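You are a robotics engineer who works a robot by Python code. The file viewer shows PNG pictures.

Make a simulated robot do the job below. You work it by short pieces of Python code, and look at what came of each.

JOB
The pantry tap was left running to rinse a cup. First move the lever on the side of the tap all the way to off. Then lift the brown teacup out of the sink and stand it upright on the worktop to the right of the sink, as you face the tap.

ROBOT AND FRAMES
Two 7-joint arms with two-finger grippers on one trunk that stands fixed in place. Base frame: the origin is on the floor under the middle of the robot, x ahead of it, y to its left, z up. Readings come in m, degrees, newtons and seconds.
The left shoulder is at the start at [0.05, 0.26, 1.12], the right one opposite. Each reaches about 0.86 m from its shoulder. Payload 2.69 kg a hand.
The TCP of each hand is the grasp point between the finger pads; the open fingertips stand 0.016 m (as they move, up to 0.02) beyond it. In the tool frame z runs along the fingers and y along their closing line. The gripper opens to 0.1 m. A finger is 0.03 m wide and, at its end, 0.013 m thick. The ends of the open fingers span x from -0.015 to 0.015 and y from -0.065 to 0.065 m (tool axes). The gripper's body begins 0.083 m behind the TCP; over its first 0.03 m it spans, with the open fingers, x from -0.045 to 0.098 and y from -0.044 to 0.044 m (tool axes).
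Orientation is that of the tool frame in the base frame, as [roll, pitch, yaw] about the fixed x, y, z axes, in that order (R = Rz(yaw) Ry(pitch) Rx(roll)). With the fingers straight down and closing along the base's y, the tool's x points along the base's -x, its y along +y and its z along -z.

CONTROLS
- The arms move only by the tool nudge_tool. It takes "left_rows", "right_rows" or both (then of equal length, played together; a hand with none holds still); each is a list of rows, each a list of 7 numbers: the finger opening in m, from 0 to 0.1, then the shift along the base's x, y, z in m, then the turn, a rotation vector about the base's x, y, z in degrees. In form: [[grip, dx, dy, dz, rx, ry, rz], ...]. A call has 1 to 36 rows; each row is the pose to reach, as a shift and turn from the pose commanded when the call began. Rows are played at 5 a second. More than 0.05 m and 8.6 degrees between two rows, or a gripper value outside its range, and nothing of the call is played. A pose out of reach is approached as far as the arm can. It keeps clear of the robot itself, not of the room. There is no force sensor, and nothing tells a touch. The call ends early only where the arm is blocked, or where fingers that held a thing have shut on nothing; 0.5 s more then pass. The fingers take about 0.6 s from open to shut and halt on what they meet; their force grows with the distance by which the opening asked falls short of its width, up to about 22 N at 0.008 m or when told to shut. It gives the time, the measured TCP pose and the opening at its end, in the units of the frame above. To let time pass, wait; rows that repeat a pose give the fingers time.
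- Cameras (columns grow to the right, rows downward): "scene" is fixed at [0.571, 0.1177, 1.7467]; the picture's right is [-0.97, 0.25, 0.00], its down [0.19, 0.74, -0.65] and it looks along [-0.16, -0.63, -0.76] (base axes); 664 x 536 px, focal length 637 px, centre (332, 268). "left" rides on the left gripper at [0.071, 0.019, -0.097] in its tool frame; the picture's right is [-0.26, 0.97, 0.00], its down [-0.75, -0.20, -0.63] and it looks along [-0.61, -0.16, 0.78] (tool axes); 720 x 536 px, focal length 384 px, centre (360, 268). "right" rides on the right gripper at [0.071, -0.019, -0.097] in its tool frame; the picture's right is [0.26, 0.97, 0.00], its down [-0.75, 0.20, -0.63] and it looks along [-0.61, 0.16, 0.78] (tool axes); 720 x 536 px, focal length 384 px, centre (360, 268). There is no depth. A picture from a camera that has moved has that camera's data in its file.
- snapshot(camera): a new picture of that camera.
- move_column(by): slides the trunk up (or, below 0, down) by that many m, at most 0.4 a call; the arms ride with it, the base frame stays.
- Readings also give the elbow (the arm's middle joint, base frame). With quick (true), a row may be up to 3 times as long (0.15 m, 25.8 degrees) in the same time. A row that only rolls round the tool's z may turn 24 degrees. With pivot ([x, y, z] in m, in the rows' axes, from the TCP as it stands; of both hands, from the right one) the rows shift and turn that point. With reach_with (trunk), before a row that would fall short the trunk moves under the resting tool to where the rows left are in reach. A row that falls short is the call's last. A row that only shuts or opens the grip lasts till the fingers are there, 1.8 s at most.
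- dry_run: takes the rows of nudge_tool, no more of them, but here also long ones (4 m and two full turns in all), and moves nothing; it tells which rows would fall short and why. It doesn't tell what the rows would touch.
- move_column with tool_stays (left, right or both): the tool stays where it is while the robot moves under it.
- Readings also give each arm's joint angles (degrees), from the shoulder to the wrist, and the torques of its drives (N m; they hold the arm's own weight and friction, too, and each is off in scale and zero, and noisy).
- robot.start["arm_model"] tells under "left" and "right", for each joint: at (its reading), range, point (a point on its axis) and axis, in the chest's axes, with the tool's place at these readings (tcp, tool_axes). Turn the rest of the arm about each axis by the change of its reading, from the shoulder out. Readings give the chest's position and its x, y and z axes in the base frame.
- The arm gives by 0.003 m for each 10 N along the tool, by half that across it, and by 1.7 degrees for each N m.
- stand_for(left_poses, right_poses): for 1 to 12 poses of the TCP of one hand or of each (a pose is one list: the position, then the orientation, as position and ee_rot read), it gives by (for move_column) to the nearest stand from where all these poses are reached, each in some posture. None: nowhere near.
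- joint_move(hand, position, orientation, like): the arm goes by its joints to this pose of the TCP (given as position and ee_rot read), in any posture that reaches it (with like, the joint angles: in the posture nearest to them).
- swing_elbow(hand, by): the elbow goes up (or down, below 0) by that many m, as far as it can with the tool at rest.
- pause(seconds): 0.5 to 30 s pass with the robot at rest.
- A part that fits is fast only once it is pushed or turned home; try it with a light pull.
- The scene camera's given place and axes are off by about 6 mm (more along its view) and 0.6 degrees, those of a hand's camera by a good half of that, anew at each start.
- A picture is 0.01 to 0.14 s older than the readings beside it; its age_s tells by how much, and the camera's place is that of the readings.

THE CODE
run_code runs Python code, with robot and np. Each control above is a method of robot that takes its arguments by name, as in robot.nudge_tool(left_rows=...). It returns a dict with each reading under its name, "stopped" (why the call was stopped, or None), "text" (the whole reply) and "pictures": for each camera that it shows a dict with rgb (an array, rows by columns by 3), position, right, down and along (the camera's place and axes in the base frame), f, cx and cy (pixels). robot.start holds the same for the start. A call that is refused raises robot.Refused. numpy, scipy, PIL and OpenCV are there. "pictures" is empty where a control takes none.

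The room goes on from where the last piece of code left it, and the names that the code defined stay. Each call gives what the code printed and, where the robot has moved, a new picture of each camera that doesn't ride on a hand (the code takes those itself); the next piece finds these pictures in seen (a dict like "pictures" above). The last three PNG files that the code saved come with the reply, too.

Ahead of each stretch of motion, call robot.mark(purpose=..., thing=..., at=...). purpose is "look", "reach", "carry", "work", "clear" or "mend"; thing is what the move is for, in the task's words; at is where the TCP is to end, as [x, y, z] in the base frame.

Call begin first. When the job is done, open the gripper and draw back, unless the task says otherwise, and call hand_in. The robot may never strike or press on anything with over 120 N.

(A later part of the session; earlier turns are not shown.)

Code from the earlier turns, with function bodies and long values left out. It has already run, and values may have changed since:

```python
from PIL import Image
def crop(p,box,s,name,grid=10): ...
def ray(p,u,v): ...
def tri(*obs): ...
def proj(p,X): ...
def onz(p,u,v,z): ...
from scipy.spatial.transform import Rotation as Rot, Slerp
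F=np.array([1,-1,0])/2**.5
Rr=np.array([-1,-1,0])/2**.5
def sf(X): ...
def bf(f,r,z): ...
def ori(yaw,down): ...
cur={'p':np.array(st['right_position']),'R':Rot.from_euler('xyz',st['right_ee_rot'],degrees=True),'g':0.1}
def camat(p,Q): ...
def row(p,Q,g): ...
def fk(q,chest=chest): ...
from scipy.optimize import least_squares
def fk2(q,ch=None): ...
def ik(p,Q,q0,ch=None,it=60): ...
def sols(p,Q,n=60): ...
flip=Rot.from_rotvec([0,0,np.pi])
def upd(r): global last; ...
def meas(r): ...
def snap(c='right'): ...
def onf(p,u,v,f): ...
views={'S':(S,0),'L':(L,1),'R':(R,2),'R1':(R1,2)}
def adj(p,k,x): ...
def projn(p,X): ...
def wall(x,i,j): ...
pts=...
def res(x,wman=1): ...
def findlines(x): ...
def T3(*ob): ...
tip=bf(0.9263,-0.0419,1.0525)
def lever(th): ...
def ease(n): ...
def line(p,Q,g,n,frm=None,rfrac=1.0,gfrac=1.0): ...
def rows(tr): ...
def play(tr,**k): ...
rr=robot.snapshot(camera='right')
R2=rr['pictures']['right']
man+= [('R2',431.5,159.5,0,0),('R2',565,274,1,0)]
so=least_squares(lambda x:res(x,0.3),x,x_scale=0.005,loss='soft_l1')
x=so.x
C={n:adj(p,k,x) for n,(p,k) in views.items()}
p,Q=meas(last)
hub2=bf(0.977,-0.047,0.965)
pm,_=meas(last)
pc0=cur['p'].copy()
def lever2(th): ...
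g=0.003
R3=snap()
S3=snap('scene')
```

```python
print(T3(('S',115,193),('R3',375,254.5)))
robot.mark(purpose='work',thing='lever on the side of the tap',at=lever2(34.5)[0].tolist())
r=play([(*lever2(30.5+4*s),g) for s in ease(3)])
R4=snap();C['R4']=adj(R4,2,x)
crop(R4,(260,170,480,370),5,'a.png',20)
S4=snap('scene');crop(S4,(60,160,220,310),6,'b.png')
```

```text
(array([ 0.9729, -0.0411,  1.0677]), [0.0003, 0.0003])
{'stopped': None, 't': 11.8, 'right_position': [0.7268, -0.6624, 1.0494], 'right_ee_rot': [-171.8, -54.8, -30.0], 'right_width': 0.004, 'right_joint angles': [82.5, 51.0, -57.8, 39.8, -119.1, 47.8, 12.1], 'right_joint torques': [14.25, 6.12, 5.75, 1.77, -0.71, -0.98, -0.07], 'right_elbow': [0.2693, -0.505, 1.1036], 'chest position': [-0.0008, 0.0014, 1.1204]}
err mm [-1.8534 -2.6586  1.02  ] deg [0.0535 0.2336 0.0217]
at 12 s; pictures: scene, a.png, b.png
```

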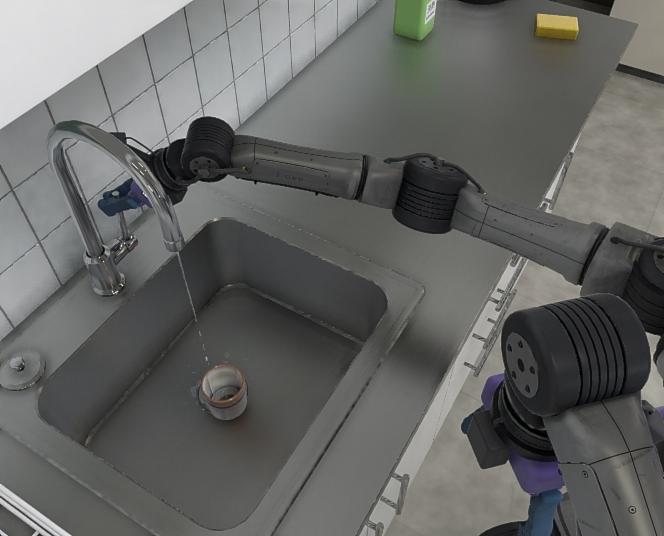

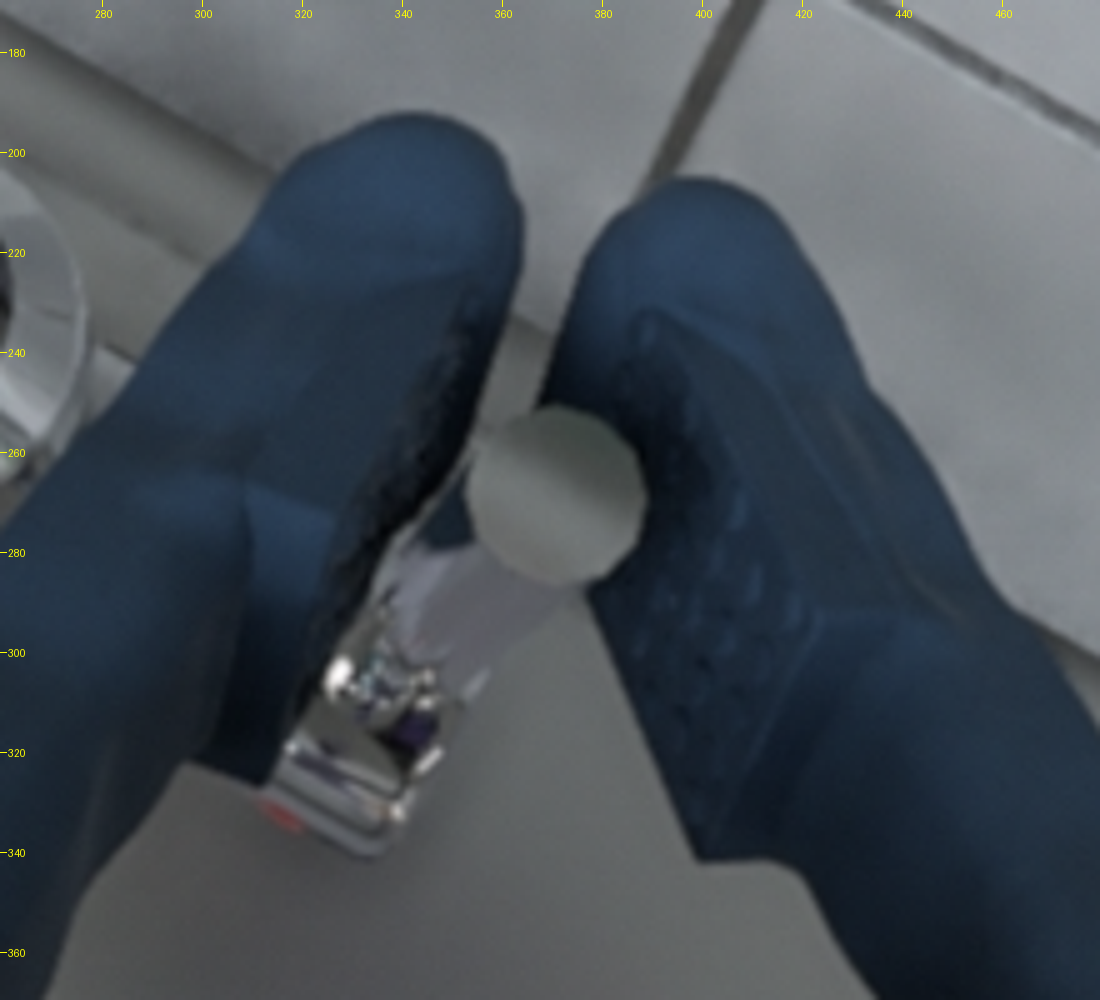

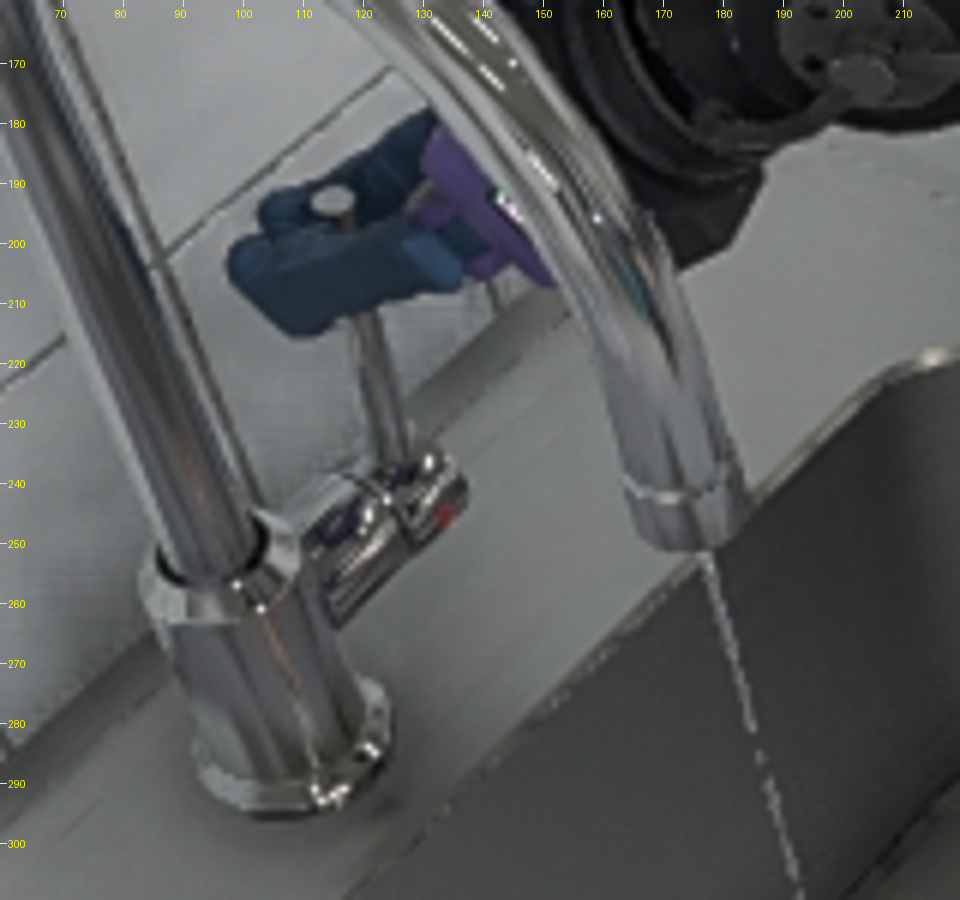

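```python
print(T3(('S',114.7,193),('R4',370.7,268.5)))
q=np.array(last['right_joint angles']);xx,Rm,P,A=fk2(q)
Jv=np.cross(A,xx-P)
dt=np.array([14.25,6.12,5.75,1.77,-0.71,-0.98,-0.07])-np.array([13.04,4.77,5.71,2.61,-0.29,0.08,-0.07])
Fh=np.linalg.lstsq(Jv,dt,rcond=None)[0];print('dF on lever (f,r,z)',sf(Fh),dt-Jv@Fh)
print(sf(Jv))
a=np.concatenate([np.array(Image.fromarray(p['rgb']).crop((90,175,200,310)).resize((660,810),Image.BICUBIC)) for p in [S3,S4]],1);Image.fromarray(a).save('a.png')
crop(R3,(260,170,480,370),5,'b.png',20)
Image.fromarray(R4['rgb']).resize((1440,1072),Image.LANCZOS).save('c.png')
```

```text
(array([ 0.9734, -0.0412,  1.0675]), [0.0004, 0.0004])
dF on lever (f,r,z) [ 7.8561 -0.4294  0.9861] [ 0.1154  0.0722 -0.4205  0.081   0.1054 -0.1106  0.0006]
[[ 0.0516 -0.0516  0.6763]
 [ 0.1978  0.7639  0.0527]
 [ 0.0237 -0.0096  0.2737]
 [-0.1636 -0.389   0.2003]
 [-0.0724 -0.1329 -0.0139]
 [-0.0961  0.0698 -0.1671]
 [-0.0001 -0.     -0.0001]]
at 12 s; pictures: a.png, b.png, c.png
```

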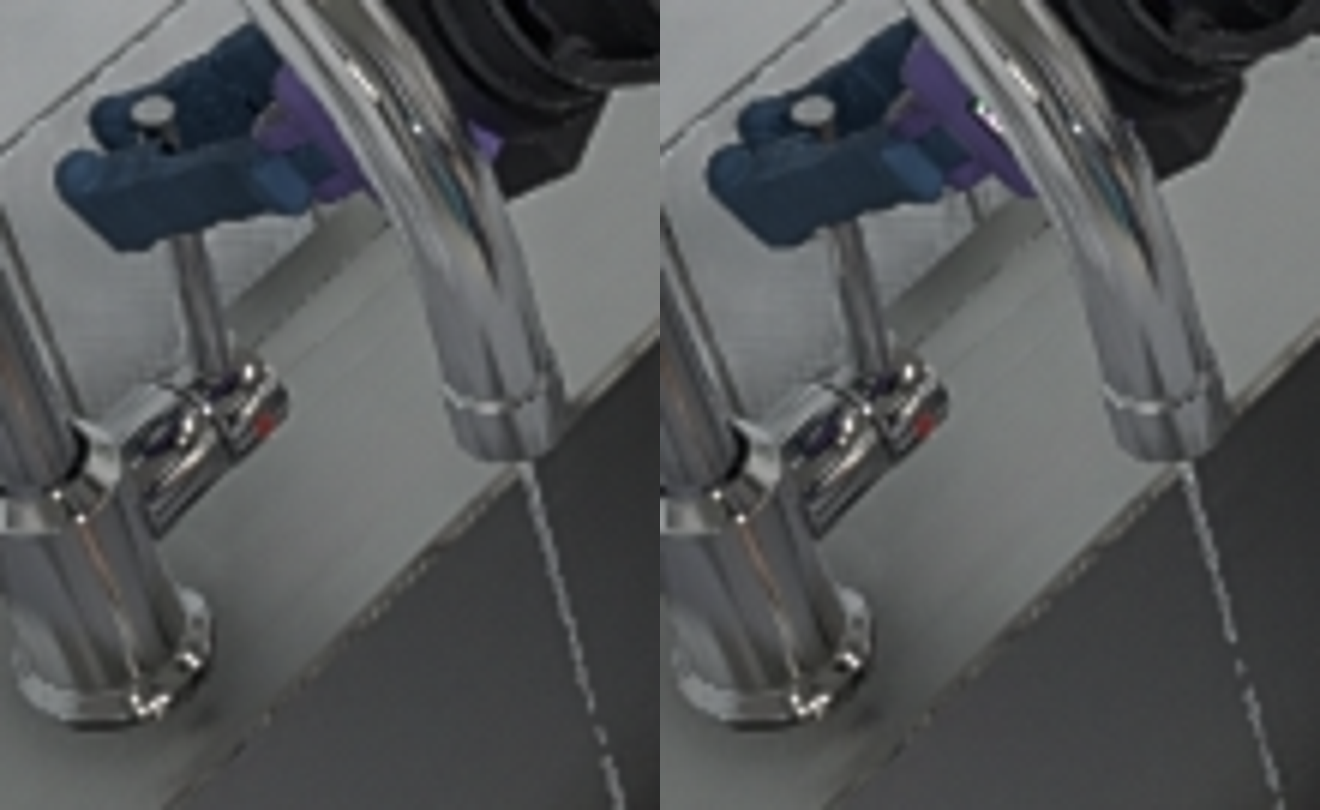

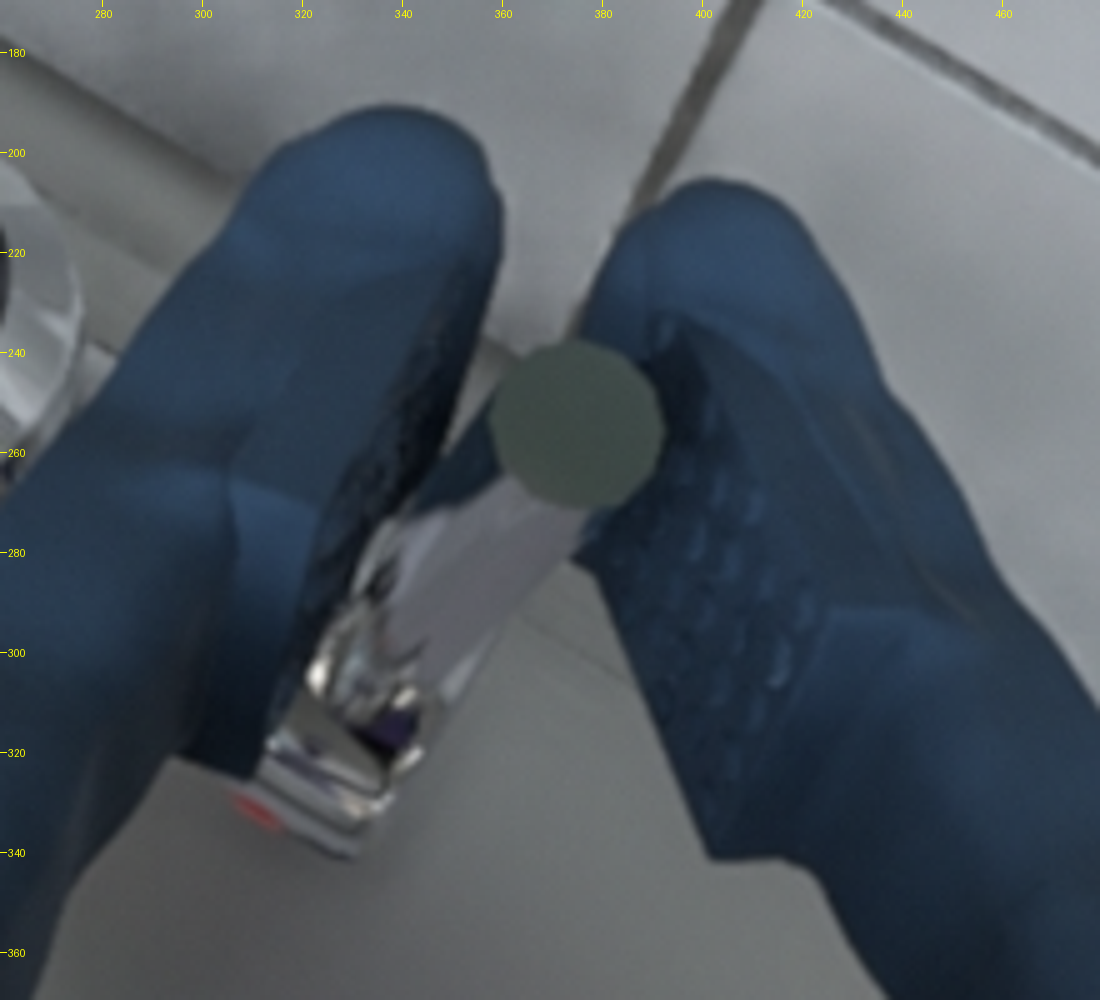

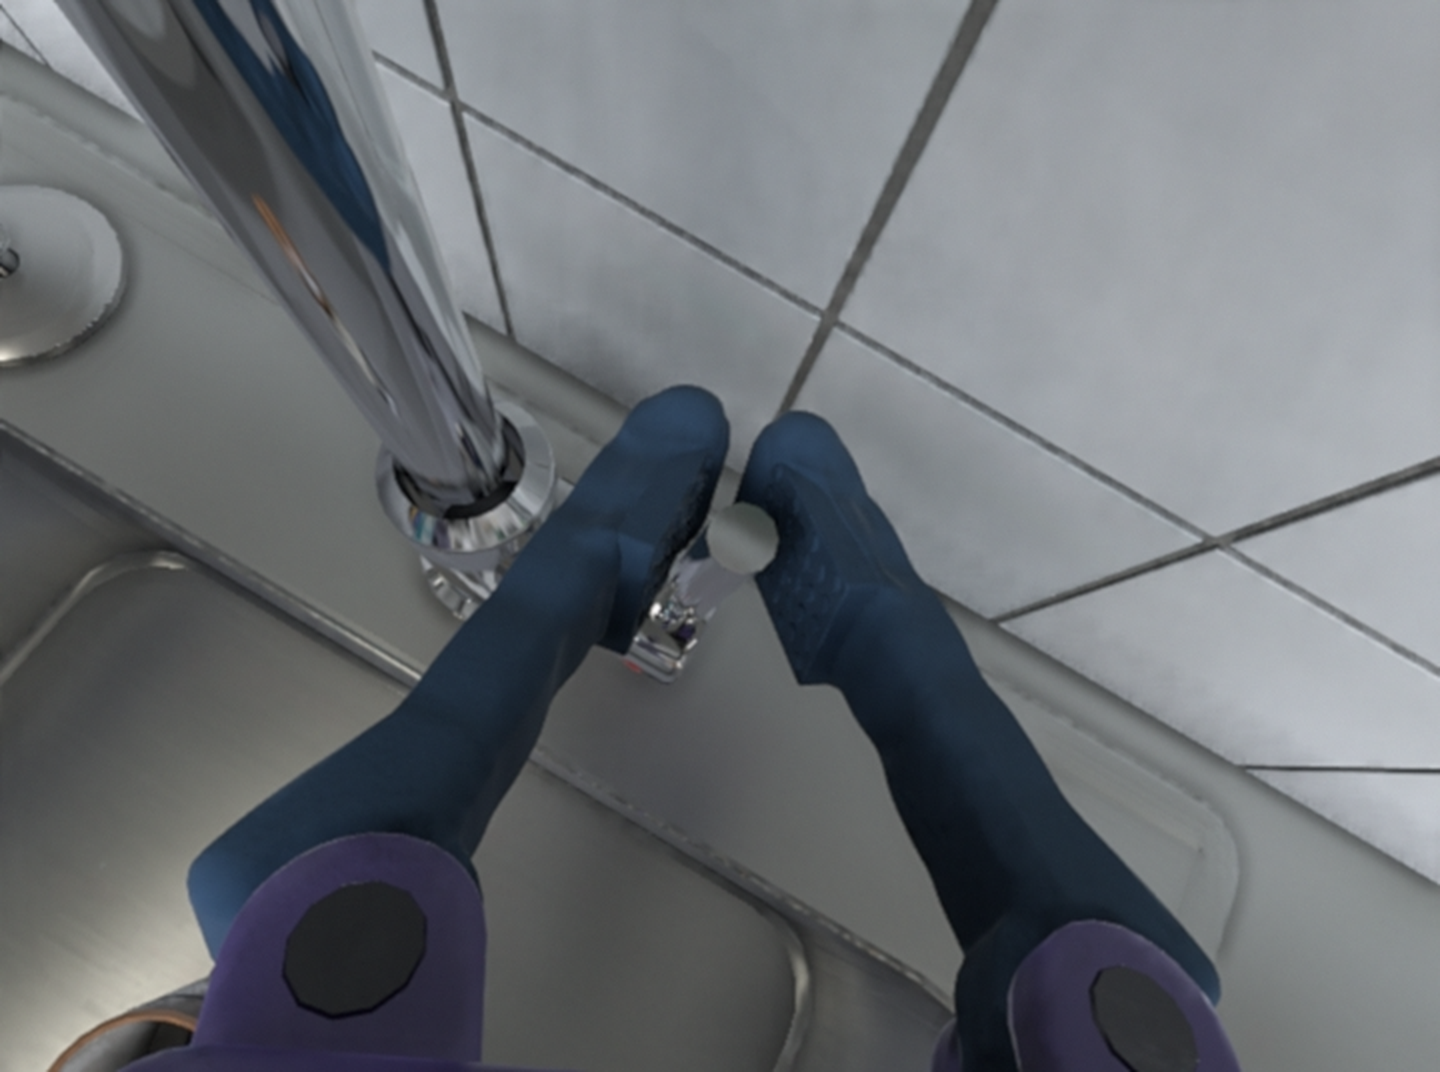

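```python
p,Q=meas(last)
for uv in [(341,214),(399,227)]:
    o,d=ray(R4,*uv);o=Q.inv().apply(o-p);d=Q.inv().apply(d)
    for xt in [0.008,0.010]:
        t=(xt-o[0])/d[0];print(o+d*t,'radius',22/384*t)
    o,d=ray(C['R4'],*uv);o=Q.inv().apply(o-p);d=Q.inv().apply(d);t=(0.009-o[0])/d[0];print('cal',o+d*t)
print(sf(p),sf(cur['p']),sf(Q.as_matrix().T))
```

```text
[ 0.008  -0.0092  0.0107] radius 0.007214951822186433
[ 0.01   -0.0095  0.0073] radius 0.00698989169418892
cal [ 0.009  -0.0102  0.0082]
[0.008  0.0107 0.0109] radius 0.007408416990741523
[0.01   0.0097 0.0075] radius 0.007177321992841734
cal [0.009 0.01  0.008]
[ 0.9823 -0.0455  1.0494] [ 0.9842 -0.0429  1.0484] [[ 0.5568 -0.1492  0.8171]
 [ 0.3688  0.9259 -0.0822]
 [ 0.7443 -0.3471 -0.5705]]
at 12 s; pictures: none, as the robot has not moved
```

```python
Qp=ori(-20,33)*flip
pb=bf(0.943,-0.0275,1.050);pp=bf(0.962,-0.0325,1.050)
robot.mark(purpose='mend',thing='lever on the side of the tap',at=pb.tolist())
a=(cur['p']-0.003*F,cur['R'],0.022)
r=play([a]+line(pb,Qp,0.022,4,frm=a)+[(pb,Qp,0.0)])
R5=snap();C['R5']=adj(R5,2,x)
crop(R5,(260,120,480,320),5,'a.png',20)
S5=snap('scene');crop(S5,(60,160,220,310),6,'b.png')
```

```text
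{'stopped': None, 't': 14.2, 'right_position': [0.6858, -0.6476, 1.0492], 'right_ee_rot': [-179.9, -57.0, -20.3], 'right_width': 0.0, 'right_joint angles': [77.8, 63.0, -61.2, 61.7, -121.3, 48.3, 20.9], 'right_joint torques': [12.44, 4.63, 8.91, 3.1, -0.24, -1.01, -0.11], 'right_elbow': [0.2162, -0.5442, 1.096], 'chest position': [-0.0017, -0.0011, 1.1207]}
err mm [-0.1438  0.4885 -0.8   ] deg [ 0.0511 -0.0188 -0.2161]
at 15 s; pictures: scene, a.png, b.png
```

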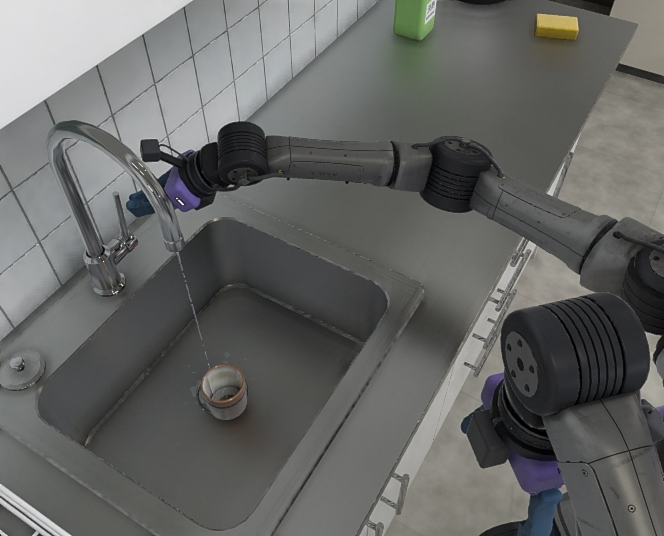

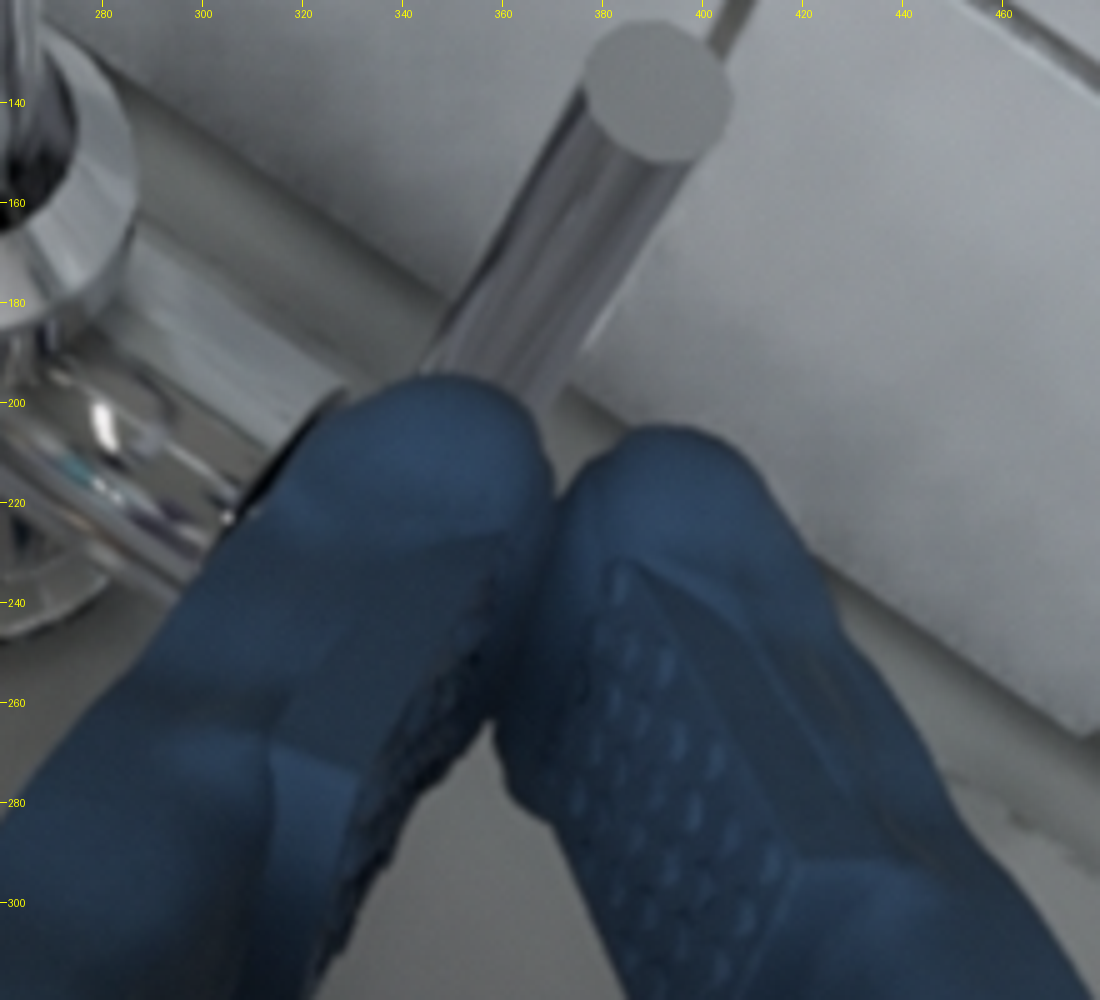

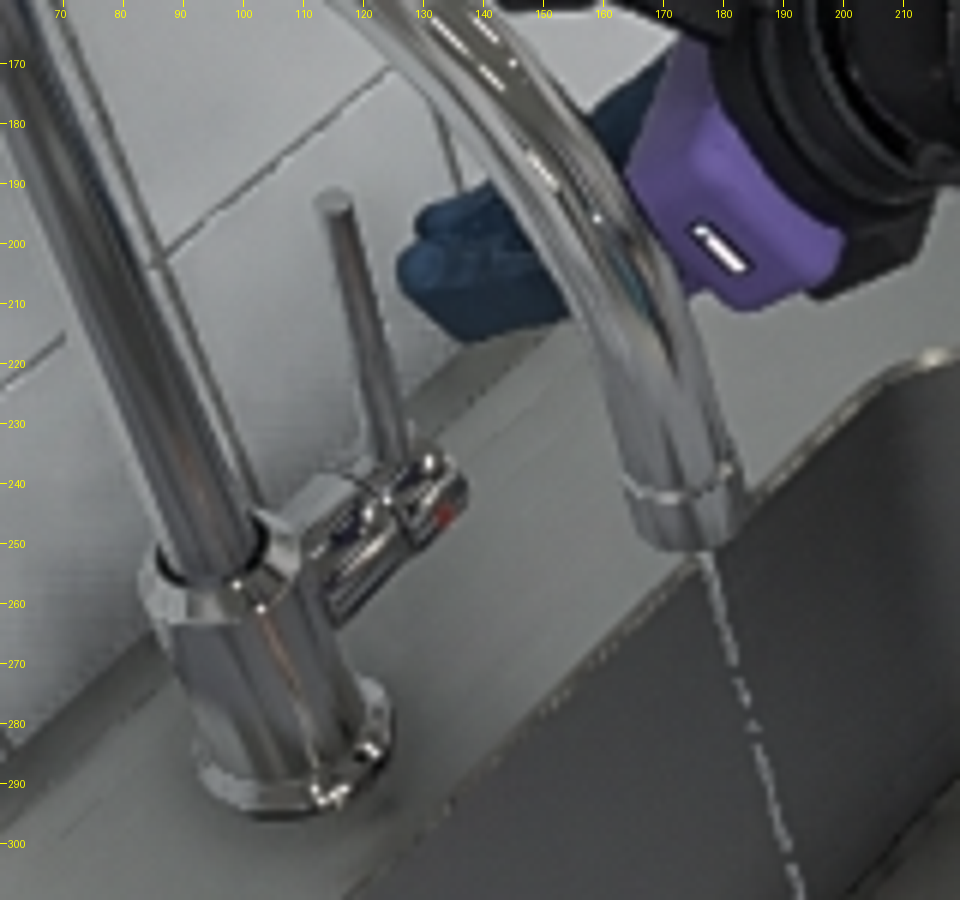

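```python
X,e=T3(('S',115,193.3),('R5',391,137.8));p,Q=meas(last);print(X,e,Q.inv().apply(bf(*X)-p))
robot.mark(purpose='work',thing='lever on the side of the tap',at=pp.tolist())
r=play(line(pp,Qp,0.0,4))
R6=snap();C['R6']=adj(R6,2,x)
crop(R6,(260,120,480,320),5,'a.png',20)
S6=snap('scene');crop(S6,(60,160,220,310),6,'b.png')
```

```text
[ 0.9742 -0.041   1.0676] [0.0015, 0.0015] [0.0341 0.0004 0.0187]
{'stopped': None, 't': 15.8, 'right_position': [0.7001, -0.6574, 1.0495], 'right_ee_rot': [-179.7, -56.5, -20.1], 'right_width': 0.0, 'right_joint angles': [79.5, 59.3, -60.9, 54.3, -119.7, 47.6, 15.7], 'right_joint torques': [14.95, 2.19, 9.5, 3.22, -0.55, -2.48, -0.07], 'right_elbow': [0.2302, -0.5355, 1.0933], 'chest position': [-0.0009, 0.0007, 1.1194]}
err mm [-2.1025  2.3065 -0.5   ] deg [0.3259 0.4133 0.1509]
at 16 s; pictures: scene, a.png, b.png
```

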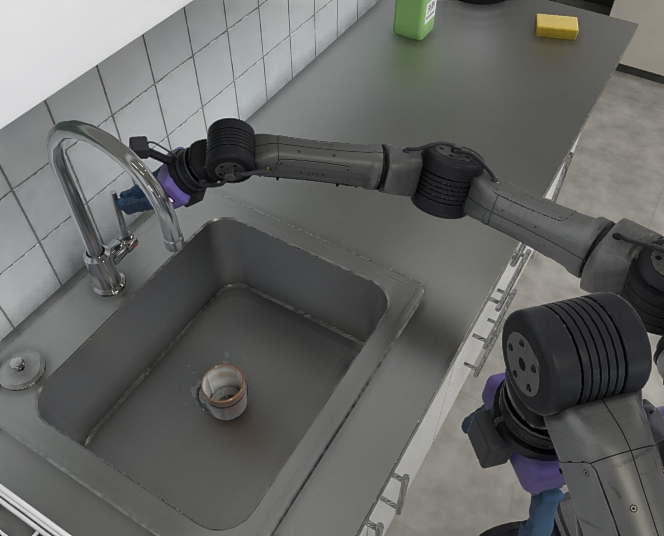

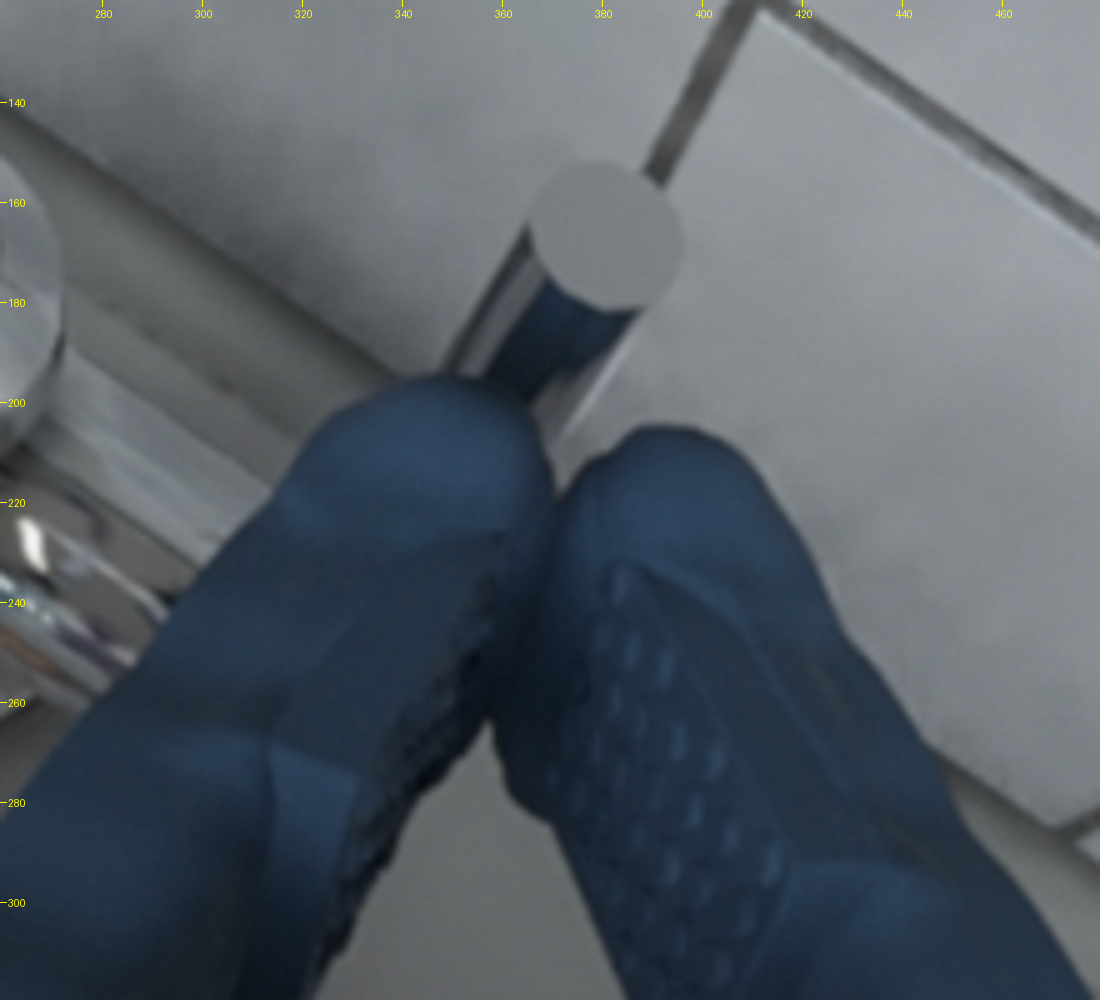

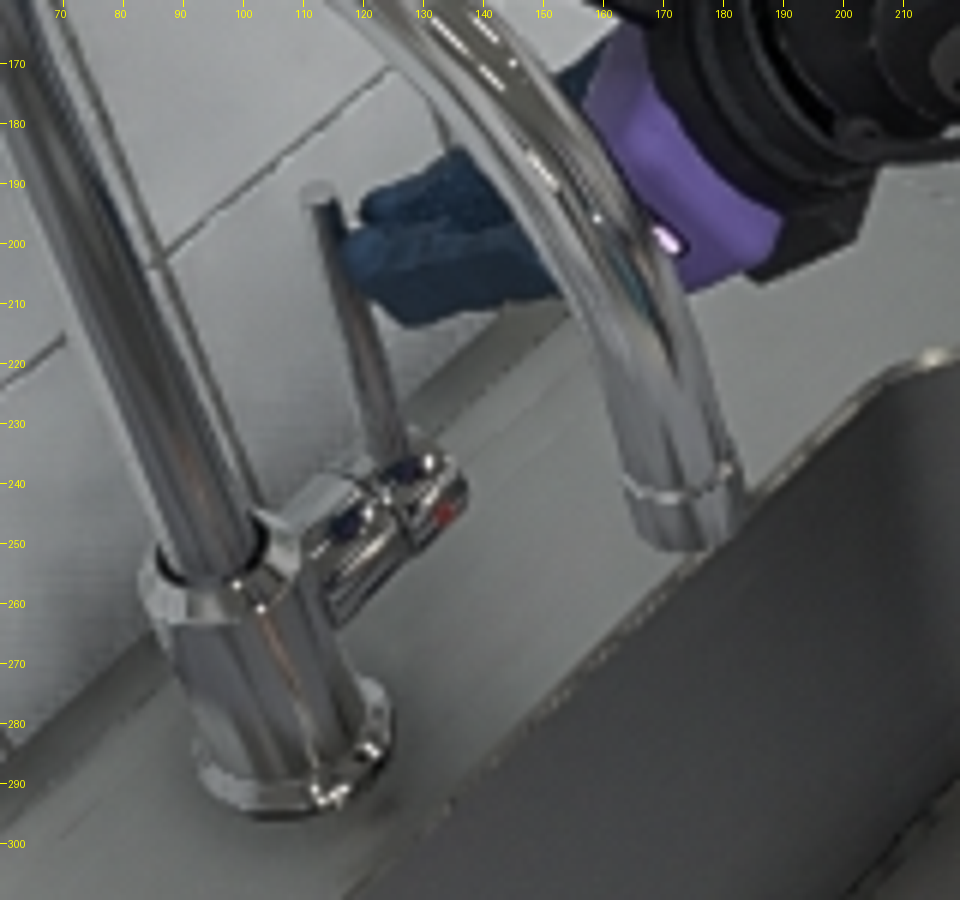

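```python
print(T3(('S',112.4,191.7),('R6',380.6,166.7)))
def onr(p,u,v,r):
    o,d=ray(p,u,v);return o+d*(r-o@Rr)/(d@Rr)
for uv in [(140.5,210),(115,193.3),(112.4,191.7)]: print(sf(onr(C['S'],*uv,-0.041)))
q=np.array(last['right_joint angles']);xx,Rm,P,A=fk2(q)
Jv=np.cross(A,xx-P);t0=np.array([12.44,4.63,8.91,3.1,-0.24,-1.01,-0.11])
dt=np.array(last['right_joint torques'])-t0
Fh=np.linalg.lstsq(Jv,dt,rcond=None)[0];print('dF on lever (f,r,z)',sf(Fh),dt-Jv@Fh)
```

```text
(array([ 0.9788, -0.0408,  1.0678]), [0.0007, 0.0007])
[ 0.925  -0.041   1.0552]
[ 0.9727 -0.041   1.067 ]
[ 0.9777 -0.041   1.0679]
dF on lever (f,r,z) [11.4399 -6.2162  1.8979] [ 0.3894 -0.1093 -0.4853 -0.1614 -0.0704  0.2996  0.0407]
at 16 s; pictures: none, as the robot has not moved
```

```python
pp2=pp+0.0032*F
robot.mark(purpose='work',thing='lever on the side of the tap',at=pp2.tolist())
r=play(line(pp2,Qp,0.0,2))
R7=snap();C['R7']=adj(R7,2,x)
S7=snap('scene')
a=np.concatenate([np.array(Image.fromarray(p['rgb']).crop((100,180,140,255)).resize((480,900),Image.BICUBIC)) for p in [S5,S6,S7]],1);Image.fromarray(a).save('a.png')
dt=np.array(last['right_joint torques'])-t0
Fh=np.linalg.lstsq(Jv,dt,rcond=None)[0];print('dF on lever (f,r,z)',sf(Fh),dt-Jv@Fh)
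crop(R7,(260,120,480,320),5,'b.png',20)
```

```text
{'stopped': None, 't': 16.5, 'right_position': [0.7003, -0.6575, 1.0496], 'right_ee_rot': [-179.9, -56.6, -20.0], 'right_width': 0.0, 'right_joint angles': [79.5, 59.0, -60.9, 53.7, -119.3, 47.5, 15.0], 'right_joint torques': [15.78, 3.25, 10.66, 2.66, -0.82, -3.4, -0.01], 'right_elbow': [0.232, -0.5333, 1.0946], 'chest position': [-0.0016, 0.0004, 1.1216]}
err mm [-5.0904  2.2358 -0.4   ] deg [0.1883 0.3571 0.0837]
dF on lever (f,r,z) [15.8633 -6.2072  3.4202] [ 0.0079  0.0157 -0.0259 -0.0044  0.0753 -0.0378  0.1011]
at 17 s; pictures: scene, a.png, b.png
```

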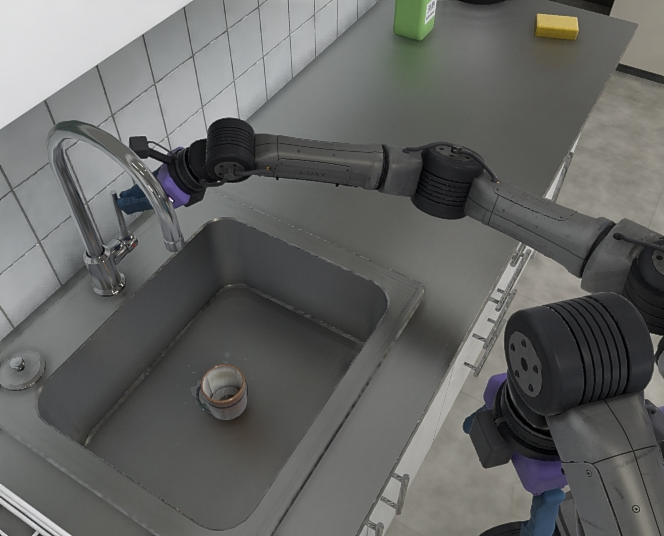

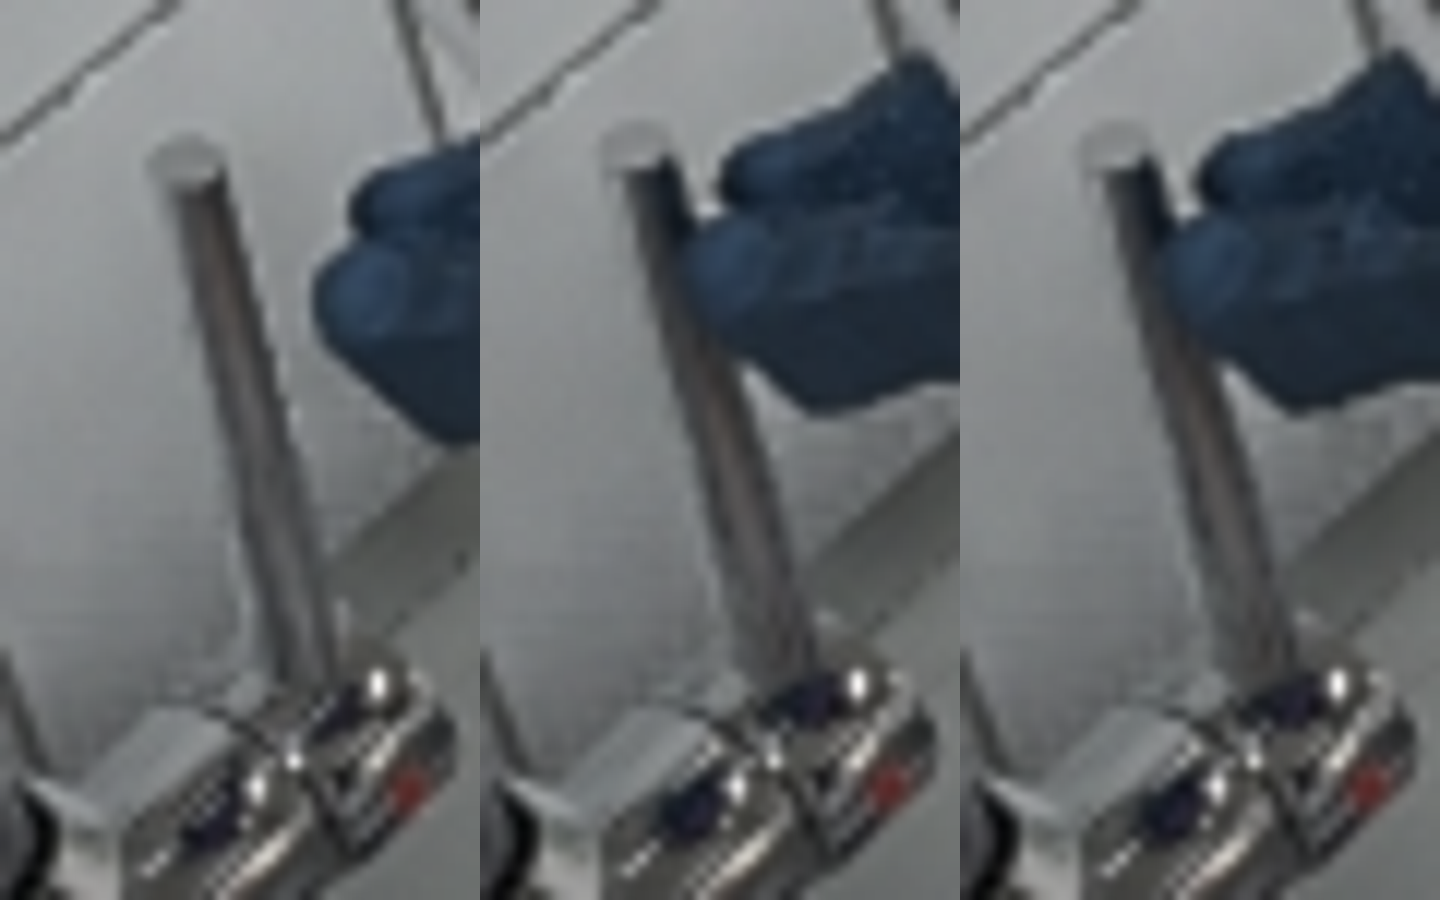

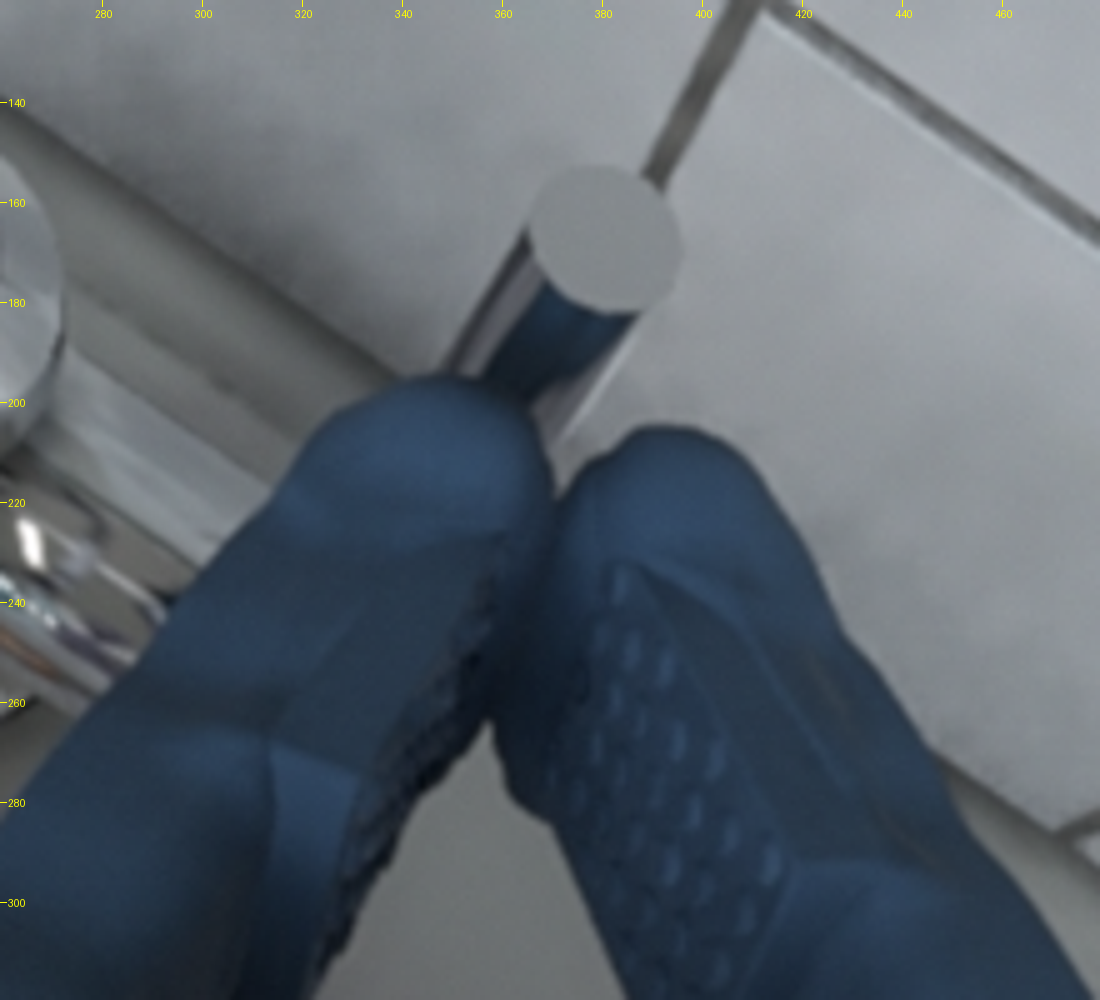

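```python
rimobs={'S':[(201.3,385),(204,375.5),(211,368.5),(224,364.7),(236,368.3),(242.8,379),(240.5,389),(232,397.8),(221,401),(210,398.8),(203.5,392.5)],
 'R':[(246,240),(250,230.5),(262,226),(275,230),(283,238.5),(284,247),(278,256),(268,258.5),(256,255),(249,249.5)],
 'L':[(148.8,278),(152,269),(161,265.8),(152,287),(158,292)],
 'R1':[(85.5,355),(91,334),(108,319),(128,313.5),(91,372),(108,383)]}
def rres(c):
    return [np.linalg.norm(sf(onz(C[n],u,v,c[2]))[:2]-c[:2])-c[3] for n in rimobs for u,v in rimobs[n]]
so=least_squares(rres,[0.744,-0.12,0.83,0.035]);cupc=so.x;print('rim',cupc,np.std(so.fun))
print('basin floor corner back right',T3(('S',233,285),('R1',369,354),('R',125,165),('L',41,261)))
print('basin floor corner back left',T3(('S',86,445),('R1',128,198),('R',270,308),('L',259,340)))
for uv in [(160,266),(90,337),(300,245),(360,276),(340,385),(280,475),(100,461),(170,511),(424,289),(300,231),(215,189)]:
    print(uv,sf(onz(C['S'],*uv,0.918)))
for zz in [0.755,0.765,0.775]: print(zz,sf(onz(C['S'],225,419.7,zz)),sf(onz(C['R'],272,208,zz)), sf(onz(C['R'],254,217,zz)), sf(onz(C['L'],168,255,zz)))
crop(S7,(185,350,265,430),12,'a.png')
Image.fromarray(R7['rgb']).resize((1440,1072),Image.LANCZOS).save('b.png')
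print('bottle',sf(onz(C['S'],418,39,0.914)),'sponge',sf(onz(C['S'],556,38,0.914)))
```

```text
rim [ 0.746  -0.1242  0.8212  0.0344] 0.0008100373442643528
basin floor corner back right (array([0.9   , 0.0958, 0.7412]), [0.0021, 0.0084, 0.0007, 0.006])
basin floor corner back left (array([ 0.9029, -0.309 ,  0.7444]), [0.005, 0.0047, 0.0016, 0.0075])
(160, 266) [ 0.9267 -0.0368  0.918 ]
(90, 337) [ 0.925 -0.203  0.918]
(300, 245) [0.7487 0.1244 0.918 ]
(360, 276) [0.625  0.1166 0.918 ]
(340, 385) [ 0.5502 -0.0786  0.918 ]
(280, 475) [ 0.5508 -0.2359  0.918 ]
(100, 461) [ 0.7697 -0.3431  0.918 ]
(170, 511) [ 0.6455 -0.3468  0.918 ]
(424, 289) [0.5212 0.146  0.918 ]
(300, 231) [0.7667 0.1526 0.918 ]
(215, 189) [0.9628 0.1627 0.918 ]
0.755 [ 0.7288 -0.1534  0.755 ] [ 0.7252 -0.099   0.755 ] [ 0.7669 -0.0969  0.755 ] [ 0.7554 -0.0963  0.755 ]
0.765 [ 0.7247 -0.1568  0.765 ] [ 0.7201 -0.0953  0.765 ] [ 0.7611 -0.0932  0.765 ] [ 0.7457 -0.0979  0.765 ]
0.775 [ 0.7206 -0.1602  0.775 ] [ 0.715  -0.0916  0.775 ] [ 0.7553 -0.0895  0.775 ] [ 0.736  -0.0995  0.775 ]
bottle [0.8666 0.8433 0.914 ] sponge [0.5794 1.019  0.914 ]
at 17 s; pictures: a.png, b.png
```

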